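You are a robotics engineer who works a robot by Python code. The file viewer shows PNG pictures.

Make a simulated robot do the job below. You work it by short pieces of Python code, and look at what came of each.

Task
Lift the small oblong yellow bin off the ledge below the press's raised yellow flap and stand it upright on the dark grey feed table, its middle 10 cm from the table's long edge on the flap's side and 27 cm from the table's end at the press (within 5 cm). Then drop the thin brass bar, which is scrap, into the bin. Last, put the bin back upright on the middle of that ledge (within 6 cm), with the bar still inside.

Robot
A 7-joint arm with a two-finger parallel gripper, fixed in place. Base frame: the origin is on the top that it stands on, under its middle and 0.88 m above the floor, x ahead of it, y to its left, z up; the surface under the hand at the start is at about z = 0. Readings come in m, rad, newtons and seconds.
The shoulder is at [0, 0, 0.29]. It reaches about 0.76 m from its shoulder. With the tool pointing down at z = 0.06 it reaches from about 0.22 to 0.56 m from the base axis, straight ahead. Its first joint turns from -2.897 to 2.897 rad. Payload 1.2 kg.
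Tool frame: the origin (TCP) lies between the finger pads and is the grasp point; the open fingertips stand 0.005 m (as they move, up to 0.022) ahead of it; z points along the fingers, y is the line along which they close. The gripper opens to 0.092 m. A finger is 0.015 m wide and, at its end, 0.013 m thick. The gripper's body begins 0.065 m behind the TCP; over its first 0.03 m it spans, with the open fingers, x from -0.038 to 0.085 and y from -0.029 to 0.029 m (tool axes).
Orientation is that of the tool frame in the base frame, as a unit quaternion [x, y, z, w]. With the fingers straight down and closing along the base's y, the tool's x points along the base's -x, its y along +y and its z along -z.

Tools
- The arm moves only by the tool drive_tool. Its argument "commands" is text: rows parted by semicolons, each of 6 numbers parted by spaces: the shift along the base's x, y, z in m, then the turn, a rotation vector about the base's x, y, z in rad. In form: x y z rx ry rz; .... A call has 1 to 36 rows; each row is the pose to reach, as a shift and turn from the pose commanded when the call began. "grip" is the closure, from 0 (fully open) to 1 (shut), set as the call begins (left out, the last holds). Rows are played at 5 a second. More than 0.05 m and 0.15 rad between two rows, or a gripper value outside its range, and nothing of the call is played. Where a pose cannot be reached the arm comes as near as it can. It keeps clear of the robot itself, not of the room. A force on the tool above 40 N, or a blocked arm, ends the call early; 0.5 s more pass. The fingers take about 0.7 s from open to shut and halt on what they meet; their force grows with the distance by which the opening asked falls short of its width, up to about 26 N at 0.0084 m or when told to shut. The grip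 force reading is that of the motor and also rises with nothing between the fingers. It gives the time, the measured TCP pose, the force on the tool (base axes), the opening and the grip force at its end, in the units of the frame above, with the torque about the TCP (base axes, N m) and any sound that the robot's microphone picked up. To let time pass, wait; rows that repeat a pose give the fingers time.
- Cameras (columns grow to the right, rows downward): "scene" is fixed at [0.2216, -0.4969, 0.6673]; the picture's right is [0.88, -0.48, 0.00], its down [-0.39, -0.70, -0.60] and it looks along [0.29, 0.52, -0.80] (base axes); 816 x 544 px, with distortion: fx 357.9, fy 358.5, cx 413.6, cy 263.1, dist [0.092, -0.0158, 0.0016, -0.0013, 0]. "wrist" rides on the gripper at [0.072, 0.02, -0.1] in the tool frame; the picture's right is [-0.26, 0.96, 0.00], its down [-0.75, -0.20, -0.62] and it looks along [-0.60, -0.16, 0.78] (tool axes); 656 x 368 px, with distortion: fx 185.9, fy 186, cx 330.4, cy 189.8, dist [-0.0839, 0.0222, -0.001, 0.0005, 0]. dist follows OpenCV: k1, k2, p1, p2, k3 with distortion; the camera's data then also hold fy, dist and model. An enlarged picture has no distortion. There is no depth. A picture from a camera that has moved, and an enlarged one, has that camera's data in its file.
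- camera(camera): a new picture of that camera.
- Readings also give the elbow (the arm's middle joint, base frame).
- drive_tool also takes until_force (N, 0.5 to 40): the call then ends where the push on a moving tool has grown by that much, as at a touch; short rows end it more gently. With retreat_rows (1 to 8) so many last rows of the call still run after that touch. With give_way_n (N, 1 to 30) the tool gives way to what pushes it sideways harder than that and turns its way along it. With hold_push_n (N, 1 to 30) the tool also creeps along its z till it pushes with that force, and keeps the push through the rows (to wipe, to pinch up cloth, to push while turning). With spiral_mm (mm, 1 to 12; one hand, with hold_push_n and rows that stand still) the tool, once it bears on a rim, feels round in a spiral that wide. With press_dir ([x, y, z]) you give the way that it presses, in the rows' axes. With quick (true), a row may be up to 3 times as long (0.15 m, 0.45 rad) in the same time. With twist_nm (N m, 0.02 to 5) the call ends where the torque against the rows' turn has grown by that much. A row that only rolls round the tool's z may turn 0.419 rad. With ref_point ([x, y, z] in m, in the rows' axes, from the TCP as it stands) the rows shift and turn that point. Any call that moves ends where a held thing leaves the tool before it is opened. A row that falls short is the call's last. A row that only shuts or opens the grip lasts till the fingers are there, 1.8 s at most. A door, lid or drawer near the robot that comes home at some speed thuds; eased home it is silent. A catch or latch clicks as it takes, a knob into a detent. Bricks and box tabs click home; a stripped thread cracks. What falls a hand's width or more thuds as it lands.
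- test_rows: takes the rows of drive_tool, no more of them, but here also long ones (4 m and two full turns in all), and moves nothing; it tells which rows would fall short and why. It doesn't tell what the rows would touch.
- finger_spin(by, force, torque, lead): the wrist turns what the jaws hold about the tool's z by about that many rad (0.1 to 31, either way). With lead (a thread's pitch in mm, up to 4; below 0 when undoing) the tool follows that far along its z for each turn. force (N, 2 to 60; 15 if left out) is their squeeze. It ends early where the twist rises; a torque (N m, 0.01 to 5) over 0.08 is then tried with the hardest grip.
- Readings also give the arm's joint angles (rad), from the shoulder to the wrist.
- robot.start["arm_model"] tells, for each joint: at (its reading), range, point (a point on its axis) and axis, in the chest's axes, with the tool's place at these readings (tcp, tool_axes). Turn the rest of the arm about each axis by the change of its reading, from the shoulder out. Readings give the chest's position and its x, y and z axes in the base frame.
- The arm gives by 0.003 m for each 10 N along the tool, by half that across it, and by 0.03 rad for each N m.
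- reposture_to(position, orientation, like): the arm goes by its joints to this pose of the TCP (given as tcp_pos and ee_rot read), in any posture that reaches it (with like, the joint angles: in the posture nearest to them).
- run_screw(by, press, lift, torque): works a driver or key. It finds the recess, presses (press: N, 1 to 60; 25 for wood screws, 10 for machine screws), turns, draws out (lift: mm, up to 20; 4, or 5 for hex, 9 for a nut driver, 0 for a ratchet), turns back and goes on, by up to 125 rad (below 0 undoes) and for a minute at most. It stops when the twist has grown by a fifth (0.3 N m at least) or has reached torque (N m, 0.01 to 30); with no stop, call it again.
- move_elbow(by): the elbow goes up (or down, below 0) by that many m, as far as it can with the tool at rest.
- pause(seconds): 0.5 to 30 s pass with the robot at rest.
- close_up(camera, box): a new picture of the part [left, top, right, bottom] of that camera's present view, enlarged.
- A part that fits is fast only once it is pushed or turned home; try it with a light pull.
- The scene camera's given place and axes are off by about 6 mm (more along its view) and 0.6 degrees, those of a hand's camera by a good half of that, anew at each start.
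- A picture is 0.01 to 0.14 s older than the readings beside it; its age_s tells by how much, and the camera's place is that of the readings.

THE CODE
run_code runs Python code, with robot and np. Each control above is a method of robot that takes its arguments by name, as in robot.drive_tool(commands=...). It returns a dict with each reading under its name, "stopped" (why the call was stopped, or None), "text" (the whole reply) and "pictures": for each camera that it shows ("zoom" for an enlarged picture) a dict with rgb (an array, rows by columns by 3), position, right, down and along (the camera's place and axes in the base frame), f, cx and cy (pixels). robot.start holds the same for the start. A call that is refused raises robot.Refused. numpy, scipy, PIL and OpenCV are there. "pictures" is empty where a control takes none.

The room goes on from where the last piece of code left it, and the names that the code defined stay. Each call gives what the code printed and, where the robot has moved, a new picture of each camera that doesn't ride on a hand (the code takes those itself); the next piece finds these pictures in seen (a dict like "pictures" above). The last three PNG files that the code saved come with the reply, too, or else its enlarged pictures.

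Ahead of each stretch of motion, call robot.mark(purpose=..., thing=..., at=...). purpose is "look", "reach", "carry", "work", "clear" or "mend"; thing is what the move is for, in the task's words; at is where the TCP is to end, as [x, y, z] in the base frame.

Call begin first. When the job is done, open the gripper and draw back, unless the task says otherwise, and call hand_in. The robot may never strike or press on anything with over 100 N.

Request:
begin()

```text
The code runs in /workdir/runs/start0.
clock: 0.0
tcp_pos: [0.3644, 0.0147, 0.2049]
ee_rot: [-0.001, 1.0, 0.0, 0.0]
contact_force: [0.2, 0.9, 0.3]
ft_torque: [-0.01, 0.01, -0.01]
finger_gap: 0.0921
gripper_force: 0.1
joint angles: [-0.063, 0.38, -0.031, 1.871, -0.019, 0.892, 0.049]
elbow: [0.1353, 0.0097, 0.5469]
chest position: [0.0004, 0.0001, 0.2889]
chest axes: [[1.0, -0.0002, 0.0], [0.0002, 1.0, 0.0], [0.0, 0.0, 1.0]]
at 0 s; pictures: scene
```

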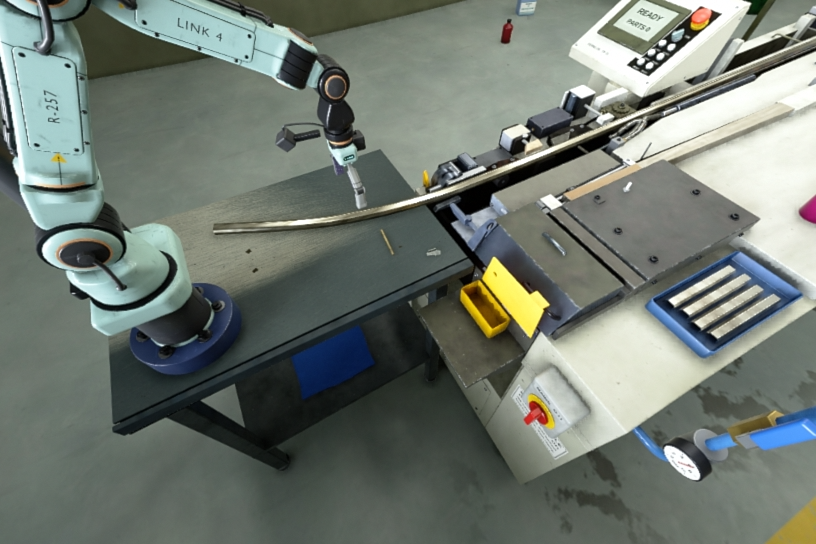

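```python
from PIL import Image
print(robot.start.keys())
print(robot.start['text'])
print(robot.start['arm_model'])
def save(p,name): Image.fromarray(np.asarray(p['rgb']).astype(np.uint8)).save(name)
r=robot.close_up(camera='scene',box=[400,230,580,400]); z1=r['pictures']['zoom']; save(z1,'z1.png'); print(r['text']); print({k:v for k,v in z1.items() if k!='rgb'}, z1['rgb'].shape)
r=robot.close_up(camera='scene',box=[330,170,510,310]); z2=r['pictures']['zoom']; save(z2,'z2.png')
r=robot.camera(camera='wrist'); w0=r['pictures']['wrist']; save(w0,'w0.png'); print({k:v for k,v in w0.items() if k!='rgb'})
s0=robot.start['pictures']['scene'];print({k:v for k,v in s0.items() if k!='rgb'})
```

```text
dict_keys(['stopped', 'text', 'clock', 'tcp_pos', 'ee_rot', 'contact_force', 'ft_torque', 'finger_gap', 'gripper_force', 'joint angles', 'elbow', 'chest position', 'chest axes', 'pictures', 'arm_model'])
clock: 0.0
tcp_pos: [0.3644, 0.0147, 0.2049]
ee_rot: [-0.001, 1.0, 0.0, 0.0]
contact_force: [0.2, 0.9, 0.3]
ft_torque: [-0.01, 0.01, -0.01]
finger_gap: 0.0921
gripper_force: 0.1
joint angles: [-0.063, 0.38, -0.031, 1.871, -0.019, 0.892, 0.049]
elbow: [0.1353, 0.0097, 0.5469]
chest position: [0.0004, 0.0001, 0.2889]
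chest axes: [[1.0, -0.0002, 0.0], [0.0002, 1.0, 0.0], [0.0, 0.0, 1.0]]
{'at': [-0.06248, 0.37961, -0.03107, 1.87082, -0.01833, 0.89117, 0.048], 'range': [[-2.86234, 2.86234], [-1.46608, 2.05949], [-2.56563, 2.56563], [0.03491, 2.56563], [-1.46608, 1.46608], [-2.00713, 2.00713], [-3.00197, 3.00197]], 'point': [[0.0, 0.0, -0.1], [0.0, 0.0, 0.0], [0.0322, 0.002, 0.0808], [0.1351, 0.0075, 0.2583], [0.3219, 0.0125, 0.1459], [0.3639, 0.0145, 0.1119], [0.3639, 0.0145, 0.0419]], 'axis': [[0.0, 0.0, -1.0], [-0.0624, 0.9981, 0.0], [0.3699, 0.0231, 0.9288], [-0.0335, 0.9994, -0.0115], [-0.6278, -0.03, -0.7778], [-0.0478, 0.9989, 0.0], [-0.0001, 0.0, -1.0]], 'slides': [False, False, False, False, False, False, False], 'tcp': [0.3639, 0.0145, -0.0841], 'tool_axes': [[-1.0, 0.0002, 0.0001], [0.0002, 1.0, 0.0], [-0.0001, 0.0, -1.0]]}
3.23 times; it has an f, cx and cy of its own
{'position': array([ 0.2216, -0.4969,  0.6673]), 'right': array([ 0.8767, -0.481 ,  0.    ]), 'down': array([-0.3864, -0.7044, -0.5954]), 'along': array([ 0.2864,  0.522 , -0.8034]), 'f': 1156.5, 'cx': 165.6, 'cy': 106.6, 'age_s': 0.033} (542, 816, 3)
{'position': array([0.2911, 0.0348, 0.3061]), 'right': array([0.2622, 0.9651, 0.0012]), 'down': array([ 0.7533, -0.2054,  0.6248]), 'along': array([ 0.6032, -0.1629, -0.7808]), 'f': 185.9, 'cx': 330.4, 'cy': 189.8, 'fy': 186.0, 'dist': array([-0.0839,  0.0222, -0.001 ,  0.0005,  0.    ]), 'model': 'radial', 'age_s': 0.049}
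{'position': array([ 0.2216, -0.4969,  0.6673]), 'right': array([ 0.8767, -0.481 ,  0.    ]), 'down': array([-0.3864, -0.7044, -0.5954]), 'along': array([ 0.2864,  0.522 , -0.8034]), 'f': 357.9, 'cx': 413.6, 'cy': 263.1, 'fy': 358.5, 'dist': array([ 0.092 , -0.0158,  0.0016, -0.0013,  0.    ]), 'model': 'radial', 'age_s': 0.033}
at 0 s; pictures: z1.png, z2.png, w0.png
```

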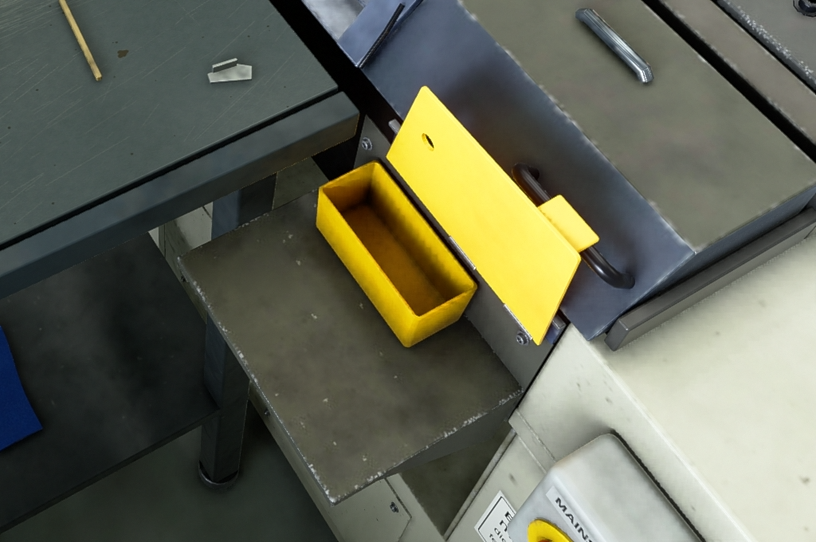

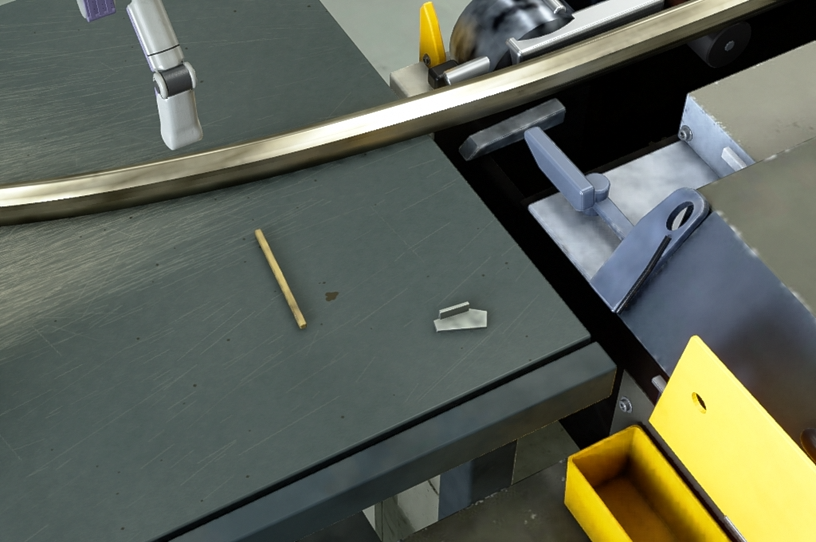

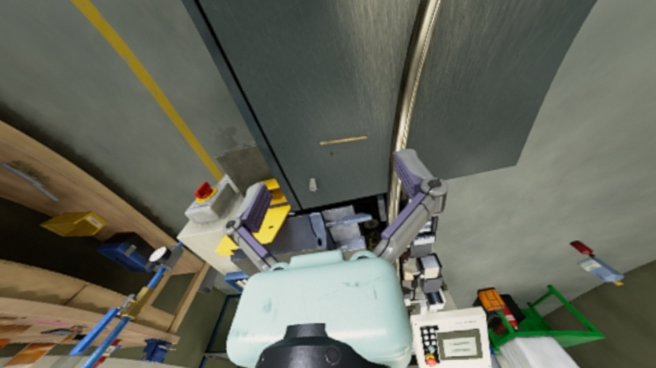

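```python
import cv2
from scipy.spatial.transform import Rotation as Rot
def ray(p,u,v):
    if p.get('dist') is not None:
        K=np.array([[p['f'],0,p['cx']],[0,p.get('fy',p['f']),p['cy']],[0,0,1]])
        x,y=cv2.undistortPointsIter(np.array([[[u,v]]],float),K,np.array(p['dist'],float),None,None,(3,100,1e-10))[0,0]
    else:
        x=(u-p['cx'])/p['f']; y=(v-p['cy'])/p.get('fy',p['f'])
    d=np.array(p['along'])+x*np.array(p['right'])+y*np.array(p['down'])
    return np.array(p['position'],float), d/np.linalg.norm(d)
def onz(p,u,v,z=0):
    o,d=ray(p,u,v); return o+d*(z-o[2])/d[2]
def proj(p,P):
    q=np.array(P,float)-p['position']; c=np.array([q@p['right'],q@p['down'],q@p['along']])
    K=np.array([[p['f'],0,p['cx']],[0,p.get('fy',p['f']),p['cy']],[0,0,1]])
    D=np.array(p['dist'],float) if p.get('dist') is not None else np.zeros(5)
    return cv2.projectPoints(c[None],np.zeros(3),np.zeros(3),K,D)[0][0,0]
def tri(*obs):
    A=np.zeros((3,3));b=np.zeros(3);R=[]
    for p,u,v in obs:
        o,d=ray(p,u,v);M=np.eye(3)-np.outer(d,d);A+=M;b+=M@o;R.append((o,M))
    X=np.linalg.solve(A,b)
    return X,[round(float(np.linalg.norm(M@(X-o))),4) for o,M in R]
np.set_printoptions(precision=4,suppress=True)
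def zoom(cam,box,name):
    r=robot.close_up(camera=cam,box=box); z=r['pictures']['zoom']; save(z,name); return z
wz1=zoom('wrist',[190,130,340,260],'wz1.png')
wz2=zoom('wrist',[270,110,420,230],'wz2.png')
z3=zoom('scene',[445,245,565,350],'z3.png')
for n,(u,v) in dict(tc=(592,340),tc2=(616,370),barA=(258,231),barB=(303,326),e1=(160,540),e2=(434,136),e3=(320,0)).items(): print(n,onz(z2,u,v))
for n,(u,v) in dict(a=(112,424),b=(380,150),c=(468,258)).items(): print(n,onz(s0,u,v))
```

```text
tc [ 0.5771 -0.1107  0.    ]
tc2 [ 0.5771 -0.1363  0.    ]
barA [0.4387 0.0653 0.    ]
barB [ 0.4292 -0.0174  0.    ]
e1 [ 0.2944 -0.1118  0.    ]
e2 [0.5805 0.0856 0.    ]
e3 [0.5776 0.2488 0.    ]
a [-0.1379 -0.1129  0.    ]
b [0.5739 0.3542 0.    ]
c [ 0.5783 -0.1116  0.    ]
at 0 s; pictures: wz1.png, wz2.png, z3.png
```

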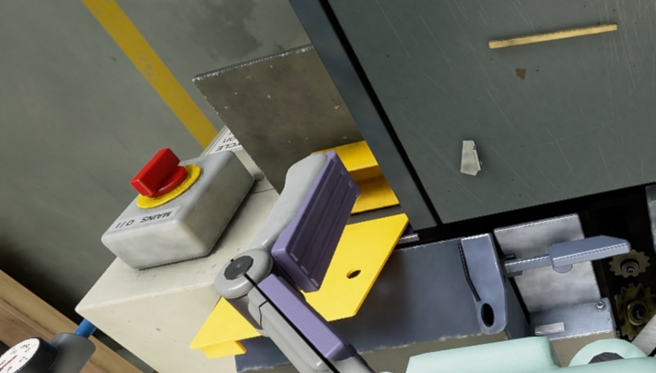

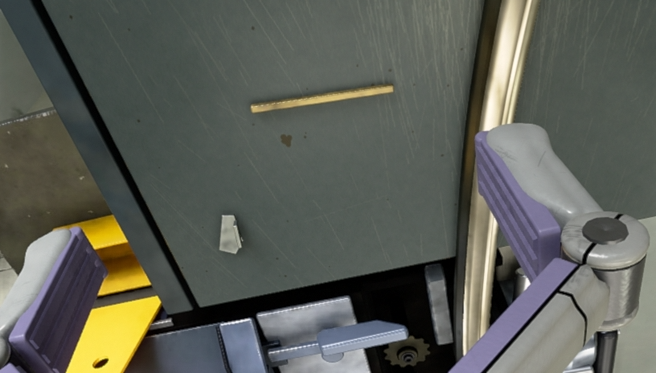

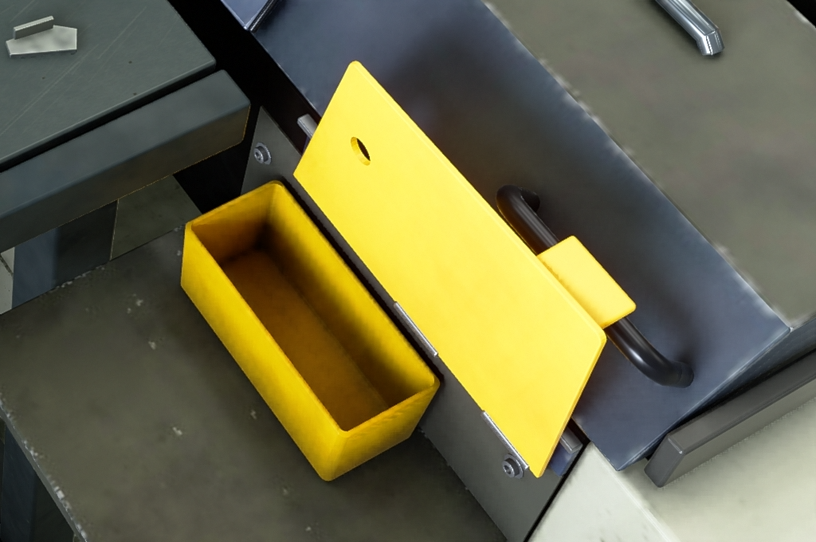

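```python
for n,o in dict(barA=[(z2,258,231),(wz2,392,89)],barB=[(z2,303,325),(wz2,252,108)],stain=[(z2,331,296),(wz2,286,140)],tc=[(z2,592,340),(wz2,199,308)],
 hole=[(z3,360,150),(wz1,354,273)],ftp=[(z3,356,61),(wz1,354,316)],fbp=[(z3,294,175),(wz1,406,214)],ftm=[(z3,606,338),(wz1,191,346)],led=[(z1,333,503),(wz1,193,78)],
 rail=[(z2,616,370),(wz2,168,315)]).items(): print(n,*tri(*o))
```

```text
barA [0.4349 0.0625 0.0014] [0.0033, 0.0033]
barB [ 0.4259 -0.0181  0.    ] [0.0035, 0.0035]
stain [ 0.4523 -0.0045 -0.0026] [0.0034, 0.0034]
tc [ 0.5776 -0.1084 -0.0073] [0.0031, 0.0031]
hole [ 0.5897 -0.1907  0.0205] [0.0043, 0.0043]
ftp [ 0.5877 -0.1769  0.068 ] [0.0038, 0.0038]
fbp [ 0.5928 -0.1554 -0.0466] [0.0046, 0.0046]
ftm [ 0.5884 -0.3251  0.0707] [0.005, 0.005]
led [ 0.4406 -0.3298 -0.1326] [0.0039, 0.0039]
rail [ 0.5774 -0.1344 -0.0064] [0.0029, 0.0029]
at 0 s; pictures: none, as the robot has not moved
```

```python
for zl in (-0.125,-0.133):
    print('z',zl)
    for n,(u,v) in dict(c1=(333,503),c2=(179,258),c3=(522,390),c4=(318,189)).items(): print(n,onz(z1,u,v,zl))
    for n,(u,v) in dict(b1=(327,481),b2=(181,285),b3=(409,438)).items(): print(n,onz(z3,u,v,zl))
for zt in (-0.06,-0.07,-0.08,-0.09):
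    print('top',zt)
    for n,(u,v) in dict(t1=(343,436),t2=(185,223),t3=(441,384),t4=(278,180)).items(): print(n,onz(z3,u,v,zt))
z4=zoom('scene',[450,272,520,342],'z4.png')
z5=zoom('scene',[110,260,260,390],'z5.png')
z6=zoom('scene',[260,100,400,220],'z6.png')
```

```text
z -0.125
c1 [ 0.4425 -0.331  -0.125 ]
c2 [ 0.4427 -0.1155 -0.125 ]
c3 [ 0.6071 -0.329  -0.125 ]
c4 [ 0.5723 -0.1143 -0.125 ]
b1 [ 0.5541 -0.2619 -0.125 ]
b2 [ 0.5524 -0.1422 -0.125 ]
b3 [ 0.6003 -0.2626 -0.125 ]
z -0.133
c1 [ 0.4447 -0.3293 -0.133 ]
c2 [ 0.445  -0.1117 -0.133 ]
c3 [ 0.611  -0.3273 -0.133 ]
c4 [ 0.5758 -0.1105 -0.133 ]
b1 [ 0.5574 -0.2595 -0.133 ]
b2 [ 0.5558 -0.1387 -0.133 ]
b3 [ 0.6042 -0.2603 -0.133 ]
top -0.06
t1 [ 0.5451 -0.2675 -0.06  ]
t2 [ 0.5451 -0.1444 -0.06  ]
t3 [ 0.5973 -0.2678 -0.06  ]
t4 [ 0.5967 -0.1453 -0.06  ]
top -0.07
t1 [ 0.5495 -0.2643 -0.07  ]
t2 [ 0.5496 -0.1395 -0.07  ]
t3 [ 0.6025 -0.2647 -0.07  ]
t4 [ 0.6018 -0.1405 -0.07  ]
top -0.08
t1 [ 0.554  -0.2612 -0.08  ]
t2 [ 0.554  -0.1347 -0.08  ]
t3 [ 0.6076 -0.2615 -0.08  ]
t4 [ 0.607  -0.1357 -0.08  ]
top -0.09
t1 [ 0.5584 -0.258  -0.09  ]
t2 [ 0.5585 -0.1298 -0.09  ]
t3 [ 0.6128 -0.2584 -0.09  ]
t4 [ 0.6121 -0.1308 -0.09  ]
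at 0 s; pictures: z4.png, z5.png, z6.png
```

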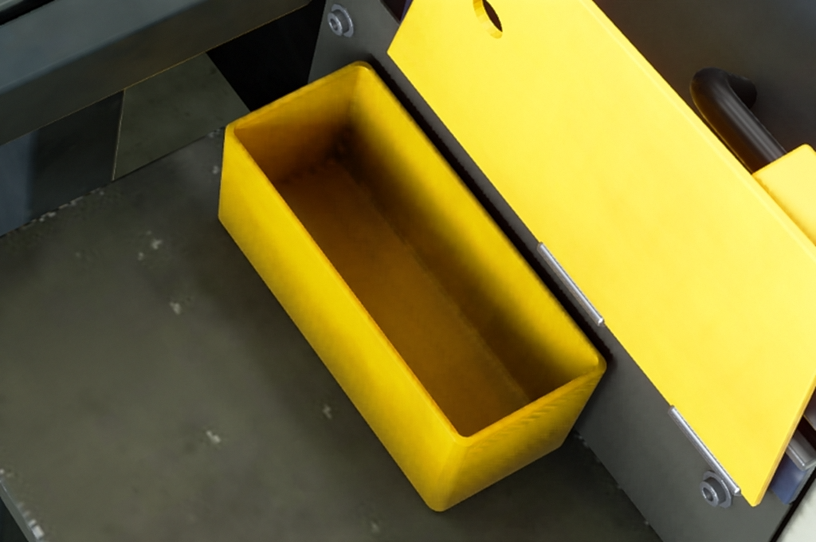

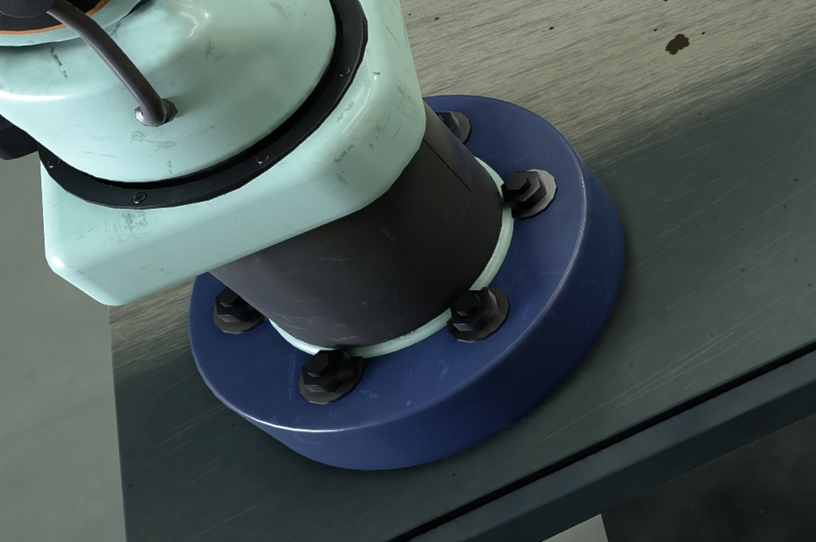

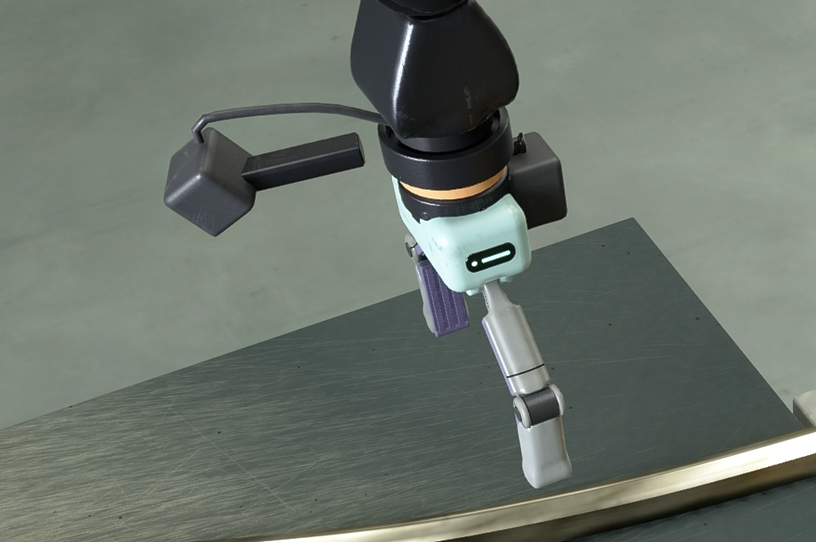

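```python
from scipy.optimize import least_squares, minimize
AM=robot.start['arm_model']; q0=np.array(AM['at']); RNG=np.array(AM['range']); PT=np.array(AM['point']); AX=np.array(AM['axis']); AX/=np.linalg.norm(AX,axis=1)[:,None]
CH=np.array(robot.start['chest position'])
def fk(q,full=False):
    R=np.eye(3);t=np.zeros(3);pts=[]
    for i in range(7):
        pts.append(R@PT[i]+t+CH)
        Ri=Rot.from_rotvec(AX[i]*(q[i]-q0[i])).as_matrix()
        t=t+R@(PT[i]-Ri@PT[i]); R=R@Ri
    p=R@np.array(AM['tcp'])+t+CH; Rt=R@np.array(AM['tool_axes']).T
    return (p,Rt,np.array(pts)) if full else (p,Rt)
Rdown=np.diag([-1.,1,-1])
def ori(tilt,yaw=0,roll=0):
    return Rot.from_euler('z',yaw,degrees=True).as_matrix()@Rot.from_euler('x',roll,degrees=True).as_matrix()@Rot.from_euler('y',-tilt,degrees=True).as_matrix()@Rdown
def ik(p,R,qs=None,w=1e-3):
    qs=q0 if qs is None else np.array(qs)
    def f(q):
        a,b=fk(q); return np.r_[(a-p),0.3*Rot.from_matrix(b@R.T).as_rotvec(),w*(q-qs)]
    s=least_squares(f,np.clip(qs,RNG[:,0]+1e-3,RNG[:,1]-1e-3),bounds=(RNG[:,0],RNG[:,1]))
    return s.x,np.linalg.norm(s.fun[:3]),np.linalg.norm(s.fun[3:6])/0.3
print(ori(40)[:,2])
for yaw in (0,-5,-10):
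  for tilt,x in ((30,0.572),(35,0.575),(40,0.578),(45,0.581),(50,0.585),(55,0.59)):
    q,e,er=ik(np.array([x,-0.26,-0.09]),ori(tilt,yaw)); print(yaw,tilt,q,round(e,4),round(er,4))
def rows_to(p,R,pc,Rc): return ' '.join('%.5f'%v for v in np.r_[np.array(p)-pc,Rot.from_matrix(R@Rc.T).as_rotvec()])
pc=np.array(robot.start['tcp_pos']);Rc=Rot.from_quat(robot.start['ee_rot']).as_matrix()
for tilt,x in ((35,0.575),(40,0.578),(45,0.581),(50,0.585)):
    R=ori(tilt);p=np.array([x,-0.26,-0.09])
    print(tilt,robot.test_rows(commands=rows_to(p-0.12*R[:,2],R,pc,Rc)+';'+rows_to(p,R,pc,Rc))['text'])
```

```text
[ 0.6428  0.     -0.766 ]
0 30 [ 0.5377  1.8475  0.341   0.2145 -0.0025  0.6292 -0.7019] 0.0134 0.0197
0 35 [ 0.5591  1.8708  0.4389  0.2151 -0.0046  0.559  -0.7918] 0.0087 0.0118
0 40 [ 0.5822  1.8984  0.5558  0.2161 -0.0099  0.4927 -0.9022] 0.0051 0.0063
0 45 [ 0.6067  1.9307  0.6877  0.2182 -0.0234  0.4337 -1.0286] 0.0027 0.0031
0 50 [ 0.6297  1.9691  0.8536  0.2185 -0.0333  0.3874 -1.1907] 0.0025 0.0026
0 55 [ 0.6488  2.0148  1.0818  0.216  -0.0241  0.3603 -1.4165] 0.0044 0.0044
-5 30 [ 0.518   1.8469  0.2834  0.2148 -0.0026  0.6021 -0.5709] 0.0106 0.0151
-5 35 [ 0.5362  1.8692  0.3675  0.2161 -0.0065  0.5223 -0.6486] 0.0054 0.0069
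-5 40 [ 0.557   1.8917  0.4363  0.2254 -0.0363  0.4394 -0.7099] 0.0012 0.0013
-5 45 [ 0.5694  1.8661  0.2039  0.323  -0.2313  0.2693 -0.4697] 0.0001 0.0001
-5 50 [ 0.5795  1.8908  0.1894  0.3265 -0.2885  0.1647 -0.4615] 0.0001 0.0001
-5 55 [ 0.6119  1.9734  0.5387  0.252  -0.2302  0.1938 -0.8061] 0.0003 0.0003
-10 30 [ 0.4965  1.8461  0.2178  0.2152 -0.0027  0.5797 -0.4317] 0.0084 0.0116
-10 35 [ 0.5106  1.8664  0.2791  0.219  -0.0107  0.4902 -0.4875] 0.0027 0.0033
-10 40 [ 0.5181  1.8162  0.0849  0.3672 -0.1738  0.298  -0.2841] 0.0001 0.0001
-10 45 [ 0.5162  1.7902  0.0111  0.4716 -0.2348  0.1228 -0.2265] 0.0 0.0
-10 50 [ 0.517   1.8067 -0.0137  0.4908 -0.2667 -0.0023 -0.2134] 0.0 0.0
-10 55 [ 0.5196  1.857  -0.0237  0.4403 -0.2901 -0.0896 -0.2068] 0.0001 0.0
35 would fall short: row 2 (row 2: the arm is stretched; short by 0.011 m and 0.0 rad; no clear posture reaches the last pose from here)
40 would fall short: row 2 (row 2: the arm is stretched; short by 0.008 m and 0.0 rad; no clear posture reaches the last pose from here)
45 every row is in reach
50 every row is in reach
at 0 s; pictures: scene
```

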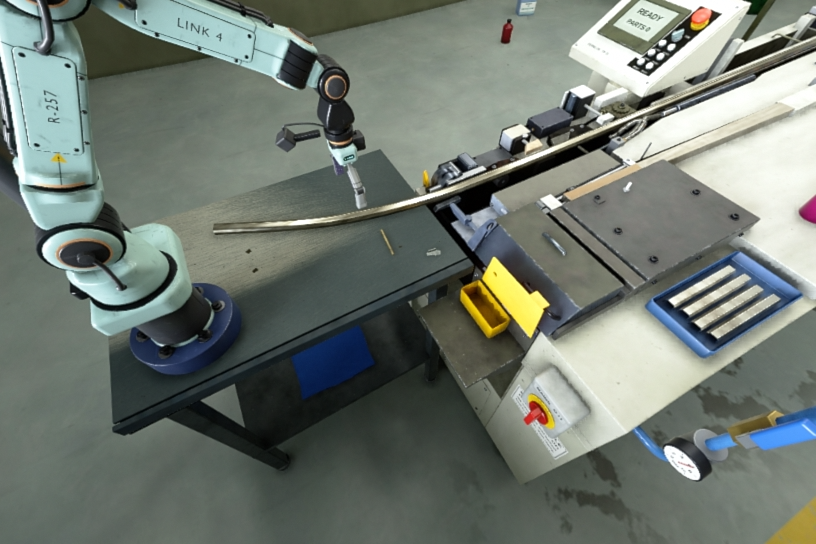

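```python
from scipy.interpolate import BSpline
from scipy.spatial.transform import Slerp
CMD={'p':np.array([0.3642,0.0146,0.2049]),'R':Rdown.copy()}
def plan(pts,R1,p0=None,R0=None,vmax=0.04,wmax=0.12,rspan=(0,1),nmin=4,ease=0.3):
    p0=CMD['p'] if p0 is None else p0; R0=CMD['R'] if R0 is None else R0
    C=np.vstack([p0]+[np.array(x,float) for x in pts]); k=min(2,len(C)-1)
    kn=np.r_[np.zeros(k),np.linspace(0,1,len(C)-k+1),np.ones(k)]
    X=BSpline(kn,C,k)(np.linspace(0,1,1000)); S=np.r_[0,np.cumsum(np.linalg.norm(np.diff(X,axis=0),axis=1))]
    sl=Slerp([0,1],Rot.from_matrix([R0,R1]))
    tt=np.linspace(0,1,1001); v=np.minimum(1,np.minimum(tt,1-tt)/ease+0.08); U=np.r_[0,np.cumsum((v[1:]+v[:-1])/2)];U/=U[-1]
    for n in range(nmin,80):
        u=np.interp(np.arange(n+1)/n,tt,U)
        P=np.stack([np.interp(u*S[-1],S,X[:,i]) for i in range(3)],1)
        a=np.clip((u-rspan[0])/(rspan[1]-rspan[0]),0,1)
        if rspan!=(0,1): a=0.5*a+0.5*(3*a*a-2*a**3)
        Rs=sl(np.clip(a,0,1))
        if np.linalg.norm(np.diff(P,axis=0),axis=1).max()<=vmax and (Rs[1:]*Rs[:-1].inv()).magnitude().max()<=wmax: break
    return [(P[i],Rs[i].as_matrix()) for i in range(1,n+1)]
def txt(path): return ';'.join(rows_to(p,R,CMD['p'],CMD['R']) for p,R in path)
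def test(path): return robot.test_rows(commands=txt(path))['text']
LAST={}
def go(path,**kw):
    r=robot.drive_tool(commands=txt(path),**kw); LAST.clear(); LAST.update(r)
    if r['stopped'] is None: CMD['p'],CMD['R']=path[-1][0].copy(),path[-1][1].copy()
    else: CMD['p'],CMD['R']=np.array(r['tcp_pos']),Rot.from_quat(r['ee_rot']).as_matrix()
    print(r['text']); print('err',np.array(r['tcp_pos'])-path[-1][0],(Rot.from_quat(r['ee_rot'])*Rot.from_matrix(path[-1][1]).inv()).as_rotvec())
    return r
pre=np.array([0.522,-0.26,-0.018])
P1=plan([[0.42,-0.26,0.17],pre],ori(45),rspan=(0,0.9))
print(len(P1),test(P1))
q=q0
for p,R in P1:
    q,e,er=ik(p,R,q); print(p,'cam',p+R@np.array([0.072,0.02,-0.1]),q)
qpre=q
for yaw in (0,15,30,45,60,90):
    R=ori(45,yaw); p=np.array([0.307,-0.024,0.048])-0.062*R[:,1]
    q,e,er=ik(p,R,qpre); print(yaw,p,q,round(e,4),'cam',p+R@np.array([0.072,0.02,-0.1]),test([(pre,ori(45)),(p+[0,0,0.08],R),(p,R)]))
```

```text
15 every row is in reach
[0.3657 0.0075 0.204 ] cam [0.2929 0.0275 0.3034] [-0.0505  0.38   -0.041   1.8739 -0.0237  0.8797  0.0307]
[ 0.3689 -0.0076  0.2018] cam [0.2942 0.0124 0.2997] [-0.0238  0.3829 -0.0619  1.88   -0.0365  0.8513 -0.0056]
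[ 0.3742 -0.0309  0.1977] cam [ 0.2959 -0.0109  0.2928] [ 0.0192  0.3899 -0.0922  1.8891 -0.0597  0.7986 -0.0592]
[ 0.382  -0.0617  0.191 ] cam [ 0.298  -0.0417  0.2811] [ 0.0815  0.4066 -0.1288  1.8993 -0.0997  0.7124 -0.1269]
[ 0.3922 -0.0968  0.1809] cam [ 0.301  -0.0768  0.2637] [ 0.1602  0.4407 -0.1642  1.9045 -0.1591  0.5947 -0.1991]
[ 0.4037 -0.1306  0.168 ] cam [ 0.3053 -0.1106  0.2421] [ 0.2443  0.4947 -0.1898  1.8973 -0.2302  0.4643 -0.2655]
[ 0.4168 -0.1624  0.1518] cam [ 0.3116 -0.1424  0.216 ] [ 0.3301  0.5713 -0.2031  1.8725 -0.3071  0.3291 -0.3265]
[ 0.4314 -0.1912  0.1319] cam [ 0.3206 -0.1712  0.1857] [ 0.4116  0.6703 -0.2043  1.8254 -0.3828  0.1975 -0.3811]
[ 0.4477 -0.2159  0.1081] cam [ 0.3323 -0.1959  0.1515] [ 0.4828  0.7883 -0.1942  1.7533 -0.4492  0.0776 -0.4273]
[ 0.4651 -0.2355  0.0807] cam [ 0.3466 -0.2155  0.1145] [ 0.5386  0.9199 -0.1761  1.6559 -0.4997 -0.023  -0.4618]
[ 0.4834 -0.2492  0.0505] cam [ 0.3629 -0.2292  0.0762] [ 0.5763  1.0588 -0.1537  1.5345 -0.5298 -0.0975 -0.4811]
[ 0.4993 -0.2564  0.023 ] cam [ 0.3777 -0.2364  0.0434] [ 0.5945  1.1805 -0.1332  1.4117 -0.5377 -0.1362 -0.4835]
[ 0.511  -0.2592  0.0021] cam [ 0.3894 -0.2392  0.0219] [ 0.595   1.2676 -0.1201  1.3032 -0.5227 -0.1254 -0.4659]
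[ 0.5185 -0.2599 -0.0116] cam [ 0.3969 -0.2399  0.0082] [ 0.5929  1.3249 -0.1114  1.2278 -0.5096 -0.1118 -0.4519]
[ 0.522 -0.26  -0.018] cam [ 0.4004 -0.24    0.0018] [ 0.5916  1.3519 -0.1072  1.1916 -0.5032 -0.1046 -0.4452]
0 [ 0.307 -0.086  0.048] [ 1.1707  1.0781  0.6076  2.5656 -0.1681 -0.893  -1.0941] 0.0025 cam [ 0.1854 -0.066   0.0678] would fall short: row 2, 3 (row 2: joint 4 at its end (1 is at the shoulder); short by 0.031 m and 0.0 rad; no clear posture reaches the last pose from here; it does with the tool turned by [-0.122, 0.192, -0.122] rad about the base axes)
15 [ 0.323  -0.0839  0.048 ] [ 0.72    0.918  -0.0195  2.4511 -0.7943 -0.5625 -1.3148] 0.0 cam [ 0.2004 -0.096   0.0678] every row is in reach
30 [ 0.338  -0.0777  0.048 ] [ 0.6824  0.9134 -0.0697  2.2976 -0.8269 -0.2724 -1.3906] 0.0 cam [ 0.2227 -0.1212  0.0678] every row is in reach
45 [ 0.3508 -0.0678  0.048 ] [ 0.6248  0.9353 -0.1083  2.1306 -0.8676 -0.0173 -1.4428] 0.0 cam [ 0.2507 -0.1397  0.0678] every row is in reach
60 [ 0.3607 -0.055   0.048 ] [ 0.552   0.977  -0.1454  1.957  -0.927   0.2077 -1.4788] 0.0 cam [ 0.2826 -0.1503  0.0678] every row is in reach
90 [ 0.369 -0.024  0.048] [ 0.3855  1.0968 -0.2214  1.6057 -1.112   0.5784 -1.5044] 0.0 cam [ 0.349  -0.1456  0.0678] every row is in reach
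at 0 s; pictures: scene
```

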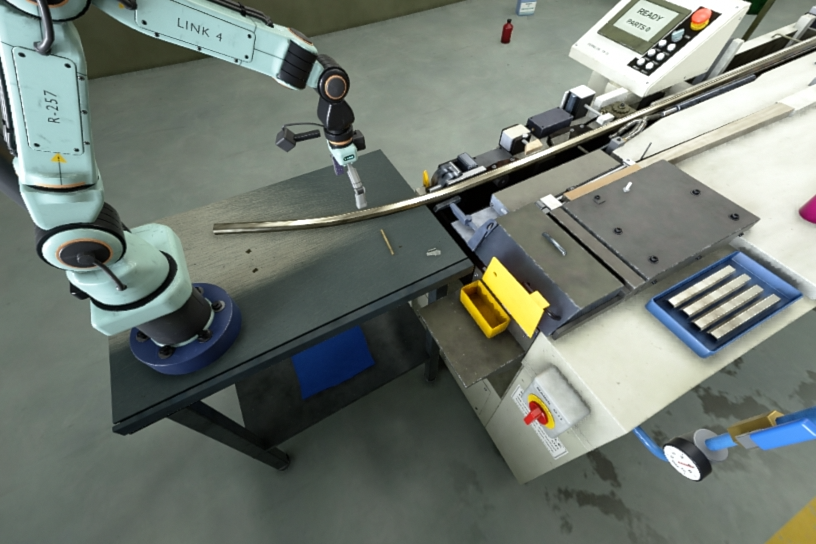

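```python
wz3=zoom('wrist',[340,0,500,230],'wz3.png')
robot.mark(purpose='reach',thing='small oblong yellow bin',at=[0.575,-0.26,-0.084])
r=go(P1,grip=0.58)
w1=robot.camera(camera='wrist')['pictures']['wrist']; save(w1,'w1.png')
c=proj(w1,[0.575,-0.21,-0.09]); print(c)
wz4=zoom('wrist',[int(c[0]-110),int(c[1]-55),int(c[0]+110),int(c[1]+69)],'wz4.png')
z7=zoom('scene',[400,265,550,385],'z7.png')
r1=dict(r)
```

```text
clock: 3.5
tcp_pos: [0.5202, -0.2605, -0.0162]
ee_rot: [0.003, 0.924, 0.0, 0.382]
contact_force: [-0.3, 0.1, -0.8]
ft_torque: [-0.01, 0.01, 0.01]
finger_gap: 0.0384
gripper_force: 0.0
joint angles: [0.588, 1.346, -0.115, 1.203, -0.506, -0.108, -0.438]
elbow: [0.2393, -0.1626, 0.3247]
joints allow a turn about the tool's z of: [4.887, -4.014]
chest position: [0.0004, 0.0001, 0.2889]
chest axes: [[1.0, 0.0, 0.0], [0.0, 1.0, 0.0], [0.0, 0.0, 1.0]]
err [-0.0018 -0.0005  0.0018] [ 0.0023  0.0014 -0.0055]
[375.286  107.5506]
at 3 s; pictures: scene, w1.png, wz4.png, z7.png
```

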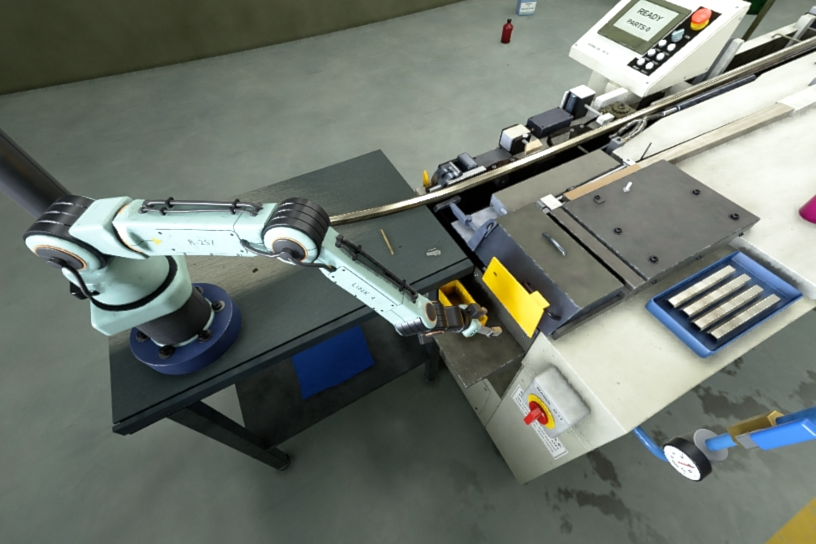

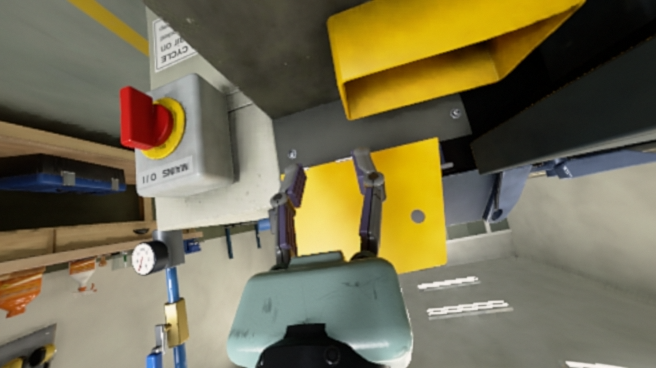

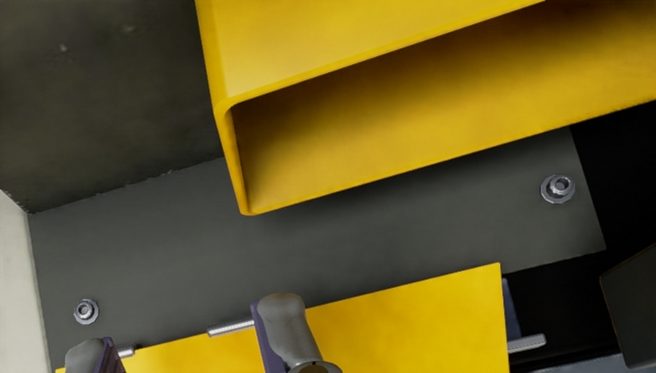

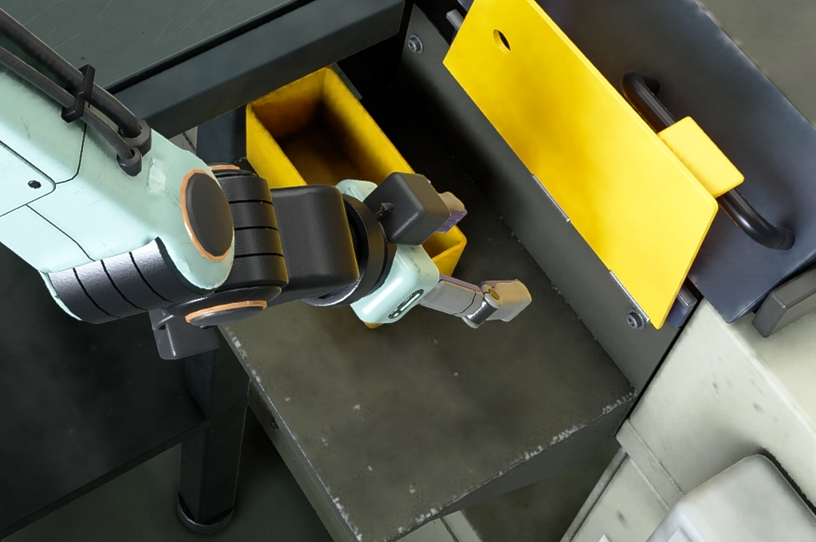

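```python
wz5=zoom('wrist',[300,0,600,168],'wz5.png')
z8=zoom('scene',[430,270,520,345],'z8.png')
wz6=zoom('wrist',[250,100,480,230],'wz6.png')
```

```text
at 3 s; pictures: wz5.png, z8.png, wz6.png
```

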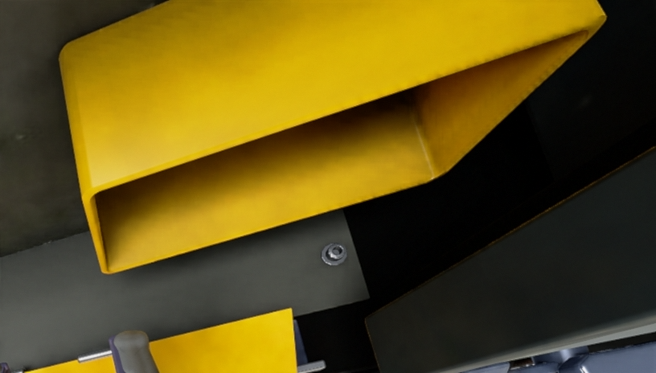

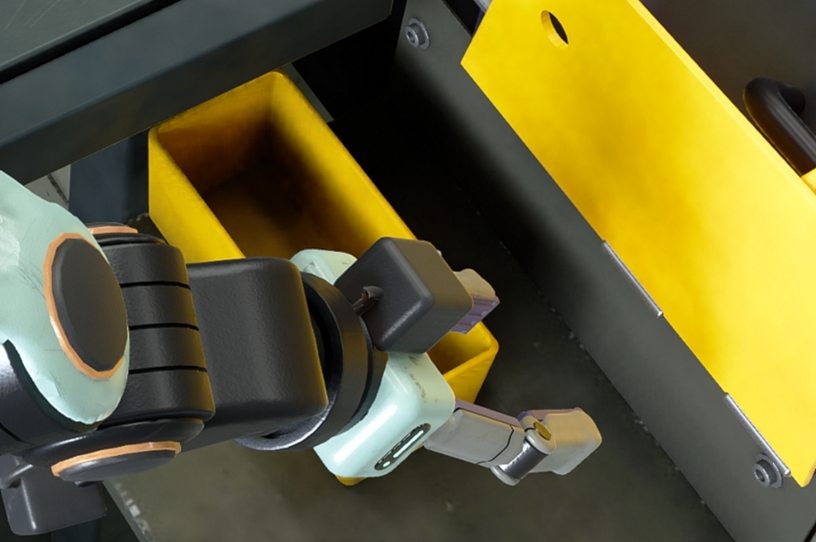

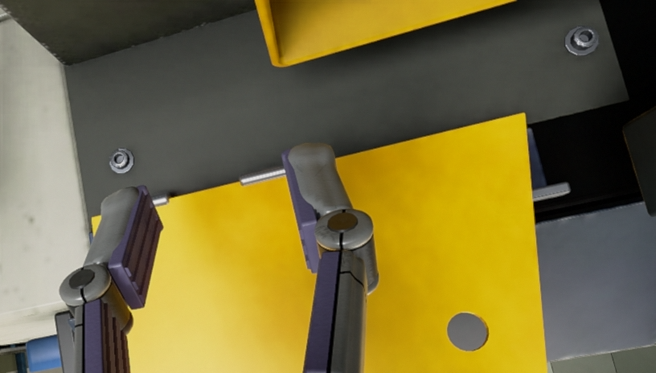

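```python
def iswrist(p): return np.linalg.norm(p['position']-s0['position'])>0.01
def cor(p,x):
    d=x[6:12] if iswrist(p) else x[:6]
    M=np.stack([p['right'],p['down'],p['along']],1); M2=M@Rot.from_rotvec(d[3:]).as_matrix()
    o=dict(p); o['position']=p['position']+M@d[:3]; o['right'],o['down'],o['along']=M2.T
    return o
OBS=dict(barA=[(z2,258,231),(wz2,392,89)],barB=[(z2,303,325),(wz2,252,108)],stain=[(z2,331,296),(wz2,286,140)],tc=[(z2,592,340),(wz2,199,308)],
 hole=[(z8,554,27),(wz1,354,273),(wz6,467,331)],ftp=[(z3,356,61),(wz1,354,316),(w1,446,264)],fbp=[(z8,461,64),(wz1,406,214),(wz6,525,113)],ftm=[(z3,606,338),(wz1,191,346)],led=[(z1,333,503),(wz1,193,78)],
 b1=[(z8,412,36),(wz6,584,38)],b2=[(z8,763,473),(wz6,121,158)],lc=[(z7,635,392),(wz6,65,66)],hg=[(z8,661,314),(wz6,240,181)])
base=[(625,255),(611,315),(560,386),(470,449),(380,470),(310,461)]
def res(x):
    out=[x[:2]/0.005,x[2:3]/0.008,x[3:6]/0.008,x[6:9]/0.003,x[9:12]/0.005]
    for n,o in OBS.items():
        oo=[(cor(p,x),u,v) for p,u,v in o]; X,_=tri(*oo)
        for p,u,v in oo:
            a,d=ray(p,u,v); out.append(np.cross(X-a,d)/0.001)
        if n in('stain','tc'): out.append([X[2]/0.0015])
    out.append([(np.linalg.norm(onz(cor(z5,x),u,v)[:2])-x[12])/0.001 for u,v in base])
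    return np.concatenate(out)
s=least_squares(res,np.r_[np.zeros(12),0.09],x_scale=0.005); XC=s.x; print(XC,s.cost)
C=lambda p:cor(p,XC)
for n,o in OBS.items(): print(n,*tri(*[(C(p),u,v) for p,u,v in o]))
for n,o in dict(farm=[(wz5,104,274),(z8,499,347)],nearp=[(wz5,606,17),(z8,149,131)],farp=[(wz5,440,178),(z8,280,69)],botnm=[(wz5,62,47),(z8,346,486)]).items(): print(n,*tri(*[(C(p),u,v) for p,u,v in o]))
for n,(u,v) in dict(tc=(592,340),tc2=(616,370),e1=(160,540),e2=(434,136),e3=(320,0)).items(): print(n,onz(C(z2),u,v))
```

```text
[-0.002   0.0014  0.0021 -0.001   0.0006  0.0053  0.0009  0.0045 -0.0011
 -0.0036 -0.0055  0.      0.086 ] 10.65717434090899
barA [0.4356 0.06   0.0039] [0.0001, 0.0001]
barB [ 0.4263 -0.0204  0.0028] [0.0001, 0.0001]
stain [ 0.4525 -0.007   0.0005] [0.0001, 0.0001]
tc [ 0.5758 -0.111  -0.0025] [0.0009, 0.0009]
hole [ 0.5873 -0.193   0.0263] [0.0004, 0.0008, 0.0009]
ftp [ 0.5849 -0.179   0.0735] [0.0006, 0.0008, 0.0007]
fbp [ 0.5911 -0.1573 -0.0435] [0.001, 0.0016, 0.0018]
ftm [ 0.5854 -0.3261  0.0758] [0.0006, 0.0006]
led [ 0.4388 -0.331  -0.126 ] [0.0001, 0.0001]
b1 [ 0.5978 -0.127  -0.0693] [0.0004, 0.0004]
b2 [ 0.5987 -0.3119 -0.07  ] [0.0002, 0.0002]
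lc [ 0.5997 -0.331  -0.119 ] [0.0001, 0.0001]
hg [ 0.5926 -0.2617 -0.0456] [0.0003, 0.0003]
farm [ 0.5527 -0.2388 -0.0681] [0.0003, 0.0003]
nearp [ 0.4991 -0.1156 -0.0694] [0.0, 0.0]
farp [ 0.5498 -0.1162 -0.0677] [0.0007, 0.0007]
botnm [ 0.5031 -0.2371 -0.1199] [0.0002, 0.0002]
tc [ 0.5735 -0.113   0.    ]
tc2 [ 0.5733 -0.1384  0.    ]
e1 [ 0.2923 -0.1123  0.    ]
e2 [0.5778 0.0824 0.    ]
e3 [0.5758 0.245  0.    ]
at 3 s; pictures: none, as the robot has not moved
```

```python
def box(cx,cy,z0,yaw,L=0.125,W=0.053,H=0.051):
    R=Rot.from_euler('z',yaw,degrees=True).as_matrix()
    return np.array([np.array([cx,cy,z0])+R@np.array([a*W/2,b*L/2,h]) for h in (0,H) for a,b in((-1,-1),(1,-1),(1,1),(-1,1))])
def draw(p,B,name,pts=()):
    im=np.ascontiguousarray(p['rgb']).astype(np.uint8).copy(); pc=C(p)
    if B is not None:
        U=[tuple(int(round(v)) for v in proj(pc,b)) for b in B]
        for i in range(4):
            for a,b in((i,(i+1)%4),(4+i,4+(i+1)%4),(i,i+4)): cv2.line(im,U[a],U[b],(255,0,0),1)
    for P in pts: cv2.circle(im,tuple(int(round(v)) for v in proj(pc,P)),3,(0,255,0),1)
    Image.fromarray(im).save(name)
B=box(0.526,-0.177,-0.120,1.6)
p1=np.array(r1['tcp_pos']);R1=Rot.from_quat(r1['ee_rot']).as_matrix()
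F=[p1+R1@np.array([a*0.0075,b*0.0192,z]) for a in(-1,1) for b in(-1,1) for z in(0.02,0,-0.018)]
draw(wz5,B,'o1.png',F);draw(z8,B,'o2.png',F);draw(wz6,B,'o3.png',F)
for z in(-0.03,-0.035,-0.04,-0.045): print(z,onz(C(z3),243,143,z))
print(onz(C(z3),250,102,0),tri((C(z3),250,102),(C(w1),480,174)),tri((C(z3),243,143),(C(w1),470,143)))
# strip
for z in(0,0.02,0.04): print(z,[onz(C(z2),u,v,z) for u,v in((0,224),(230,187),(430,134))],[onz(C(w0),u,v,z) for u,v in((424,0),(405,70),(393,140))])
```

```text
-0.03 [ 0.5752 -0.1374 -0.03  ]
-0.035 [ 0.5777 -0.1348 -0.035 ]
-0.04 [ 0.5803 -0.1322 -0.04  ]
-0.045 [ 0.5829 -0.1296 -0.045 ]
[ 0.5752 -0.136   0.    ] (array([ 0.5754, -0.136 , -0.0003]), [0.0001, 0.0001]) (array([ 0.5748, -0.1375, -0.0294]), [0.0002, 0.0002])
0 [array([0.2951, 0.1492, 0.    ]), array([0.4376, 0.1068, 0.    ]), array([0.5764, 0.0854, 0.    ])] [array([0.2778, 0.157 , 0.    ]), array([0.3485, 0.1309, 0.    ]), array([0.4542, 0.1053, 0.    ])]
0.02 [array([0.2928, 0.1297, 0.02  ]), array([0.4311, 0.0886, 0.02  ]), array([0.5657, 0.0679, 0.02  ])] [array([0.2788, 0.1491, 0.02  ]), array([0.345 , 0.1247, 0.02  ]), array([0.4439, 0.1008, 0.02  ])]
0.04 [array([0.2905, 0.1103, 0.04  ]), array([0.4245, 0.0705, 0.04  ]), array([0.555 , 0.0504, 0.04  ])] [array([0.2799, 0.1412, 0.04  ]), array([0.3414, 0.1185, 0.04  ]), array([0.4335, 0.0962, 0.04  ])]
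at 3 s; pictures: o1.png, o2.png, o3.png
```

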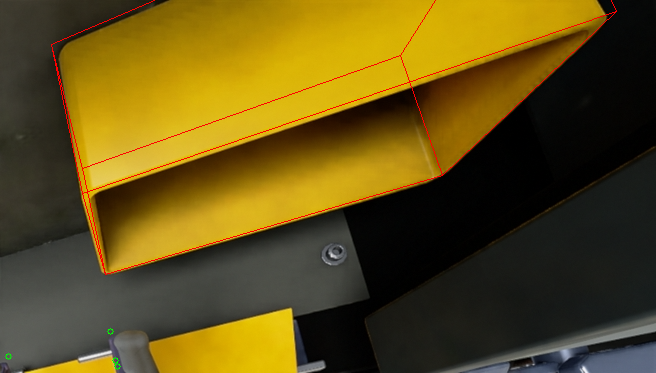

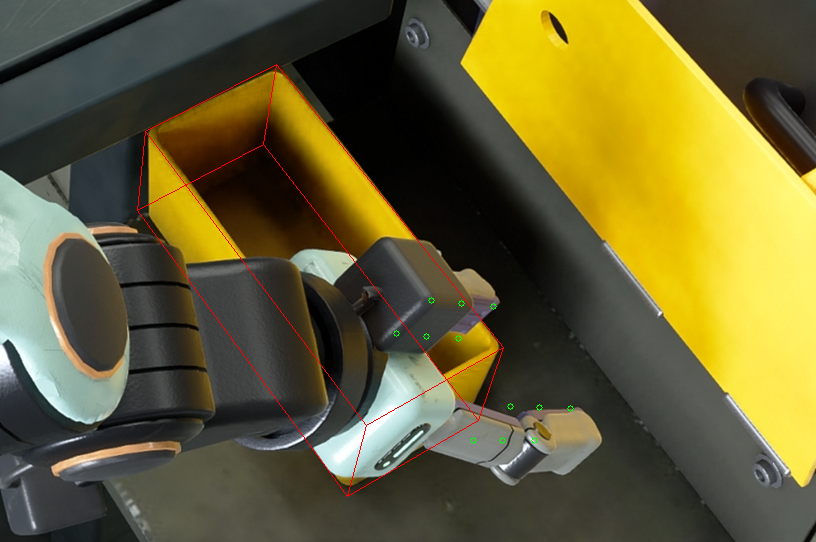

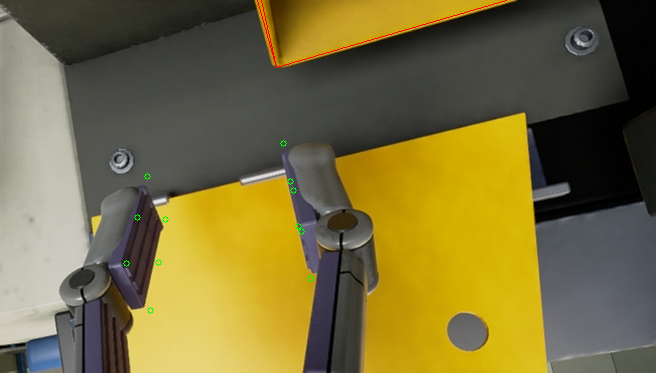

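```python
Rg=ori(30,1.3); pg=np.array([0.5262,-0.2383,-0.0795])
P2=plan([[0.521,-0.238,-0.035],pg],Rg,vmax=0.014,wmax=0.08,rspan=(0,0.75))
print(len(P2),test(P2))
for y in (0,15,30,45):
    R=ori(30,y); p=np.array([0.305,-0.024,0.041])-0.061*R[:,1]
    print(y,test([(pg,Rg),(np.array([0.515,-0.283,-0.06]),Rg),(np.array([0.46,-0.28,0.08]),Rg),(p+[0,0,0.06],R),(p,R)]),ik(p,R,qpre)[0])
robot.mark(purpose='reach',thing='small oblong yellow bin',at=pg.tolist())
r=go(P2); r2=dict(r)
w2=robot.camera(camera='wrist')['pictures']['wrist']; draw(w2,B,'w2.png')
wz7=zoom('wrist',[240,60,480,230],'wz7.png')
z9=zoom('scene',[430,270,520,345],'z9.png'); draw(z9,B,'z9.png')
```

```text
8 every row is in reach
0 every row is in reach [ 0.3806  0.7526 -0.0898  2.4902 -0.323  -0.5624 -0.5401]
15 every row is in reach [ 0.4555  0.7687 -0.0929  2.3865 -0.4537 -0.3723 -0.8614]
30 every row is in reach [ 0.4639  0.7937 -0.113   2.2663 -0.5393 -0.1714 -1.0806]
45 every row is in reach [ 0.4336  0.8275 -0.1416  2.1382 -0.608   0.0214 -1.2446]
clock: 5.5
tcp_pos: [0.5265, -0.2372, -0.0787]
ee_rot: [-0.01, 0.966, 0.004, 0.258]
contact_force: [0.1, -0.5, -0.2]
ft_torque: [0.0, -0.01, 0.0]
finger_gap: 0.0384
gripper_force: 0.1
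joint angles: [0.501, 1.534, -0.115, 0.876, -0.368, 0.237, -0.319]
elbow: [0.2508, -0.1425, 0.2721]
joints allow a turn about the tool's z of: [5.236, -4.189]
chest position: [0.0004, 0.0001, 0.2889]
chest axes: [[1.0, 0.0, 0.0], [0.0, 1.0, 0.0], [0.0, 0.0, 1.0]]
err [0.0003 0.0011 0.0008] [ 0.0025  0.0016 -0.0013]
at 5 s; pictures: scene, w2.png, wz7.png, z9.png
```

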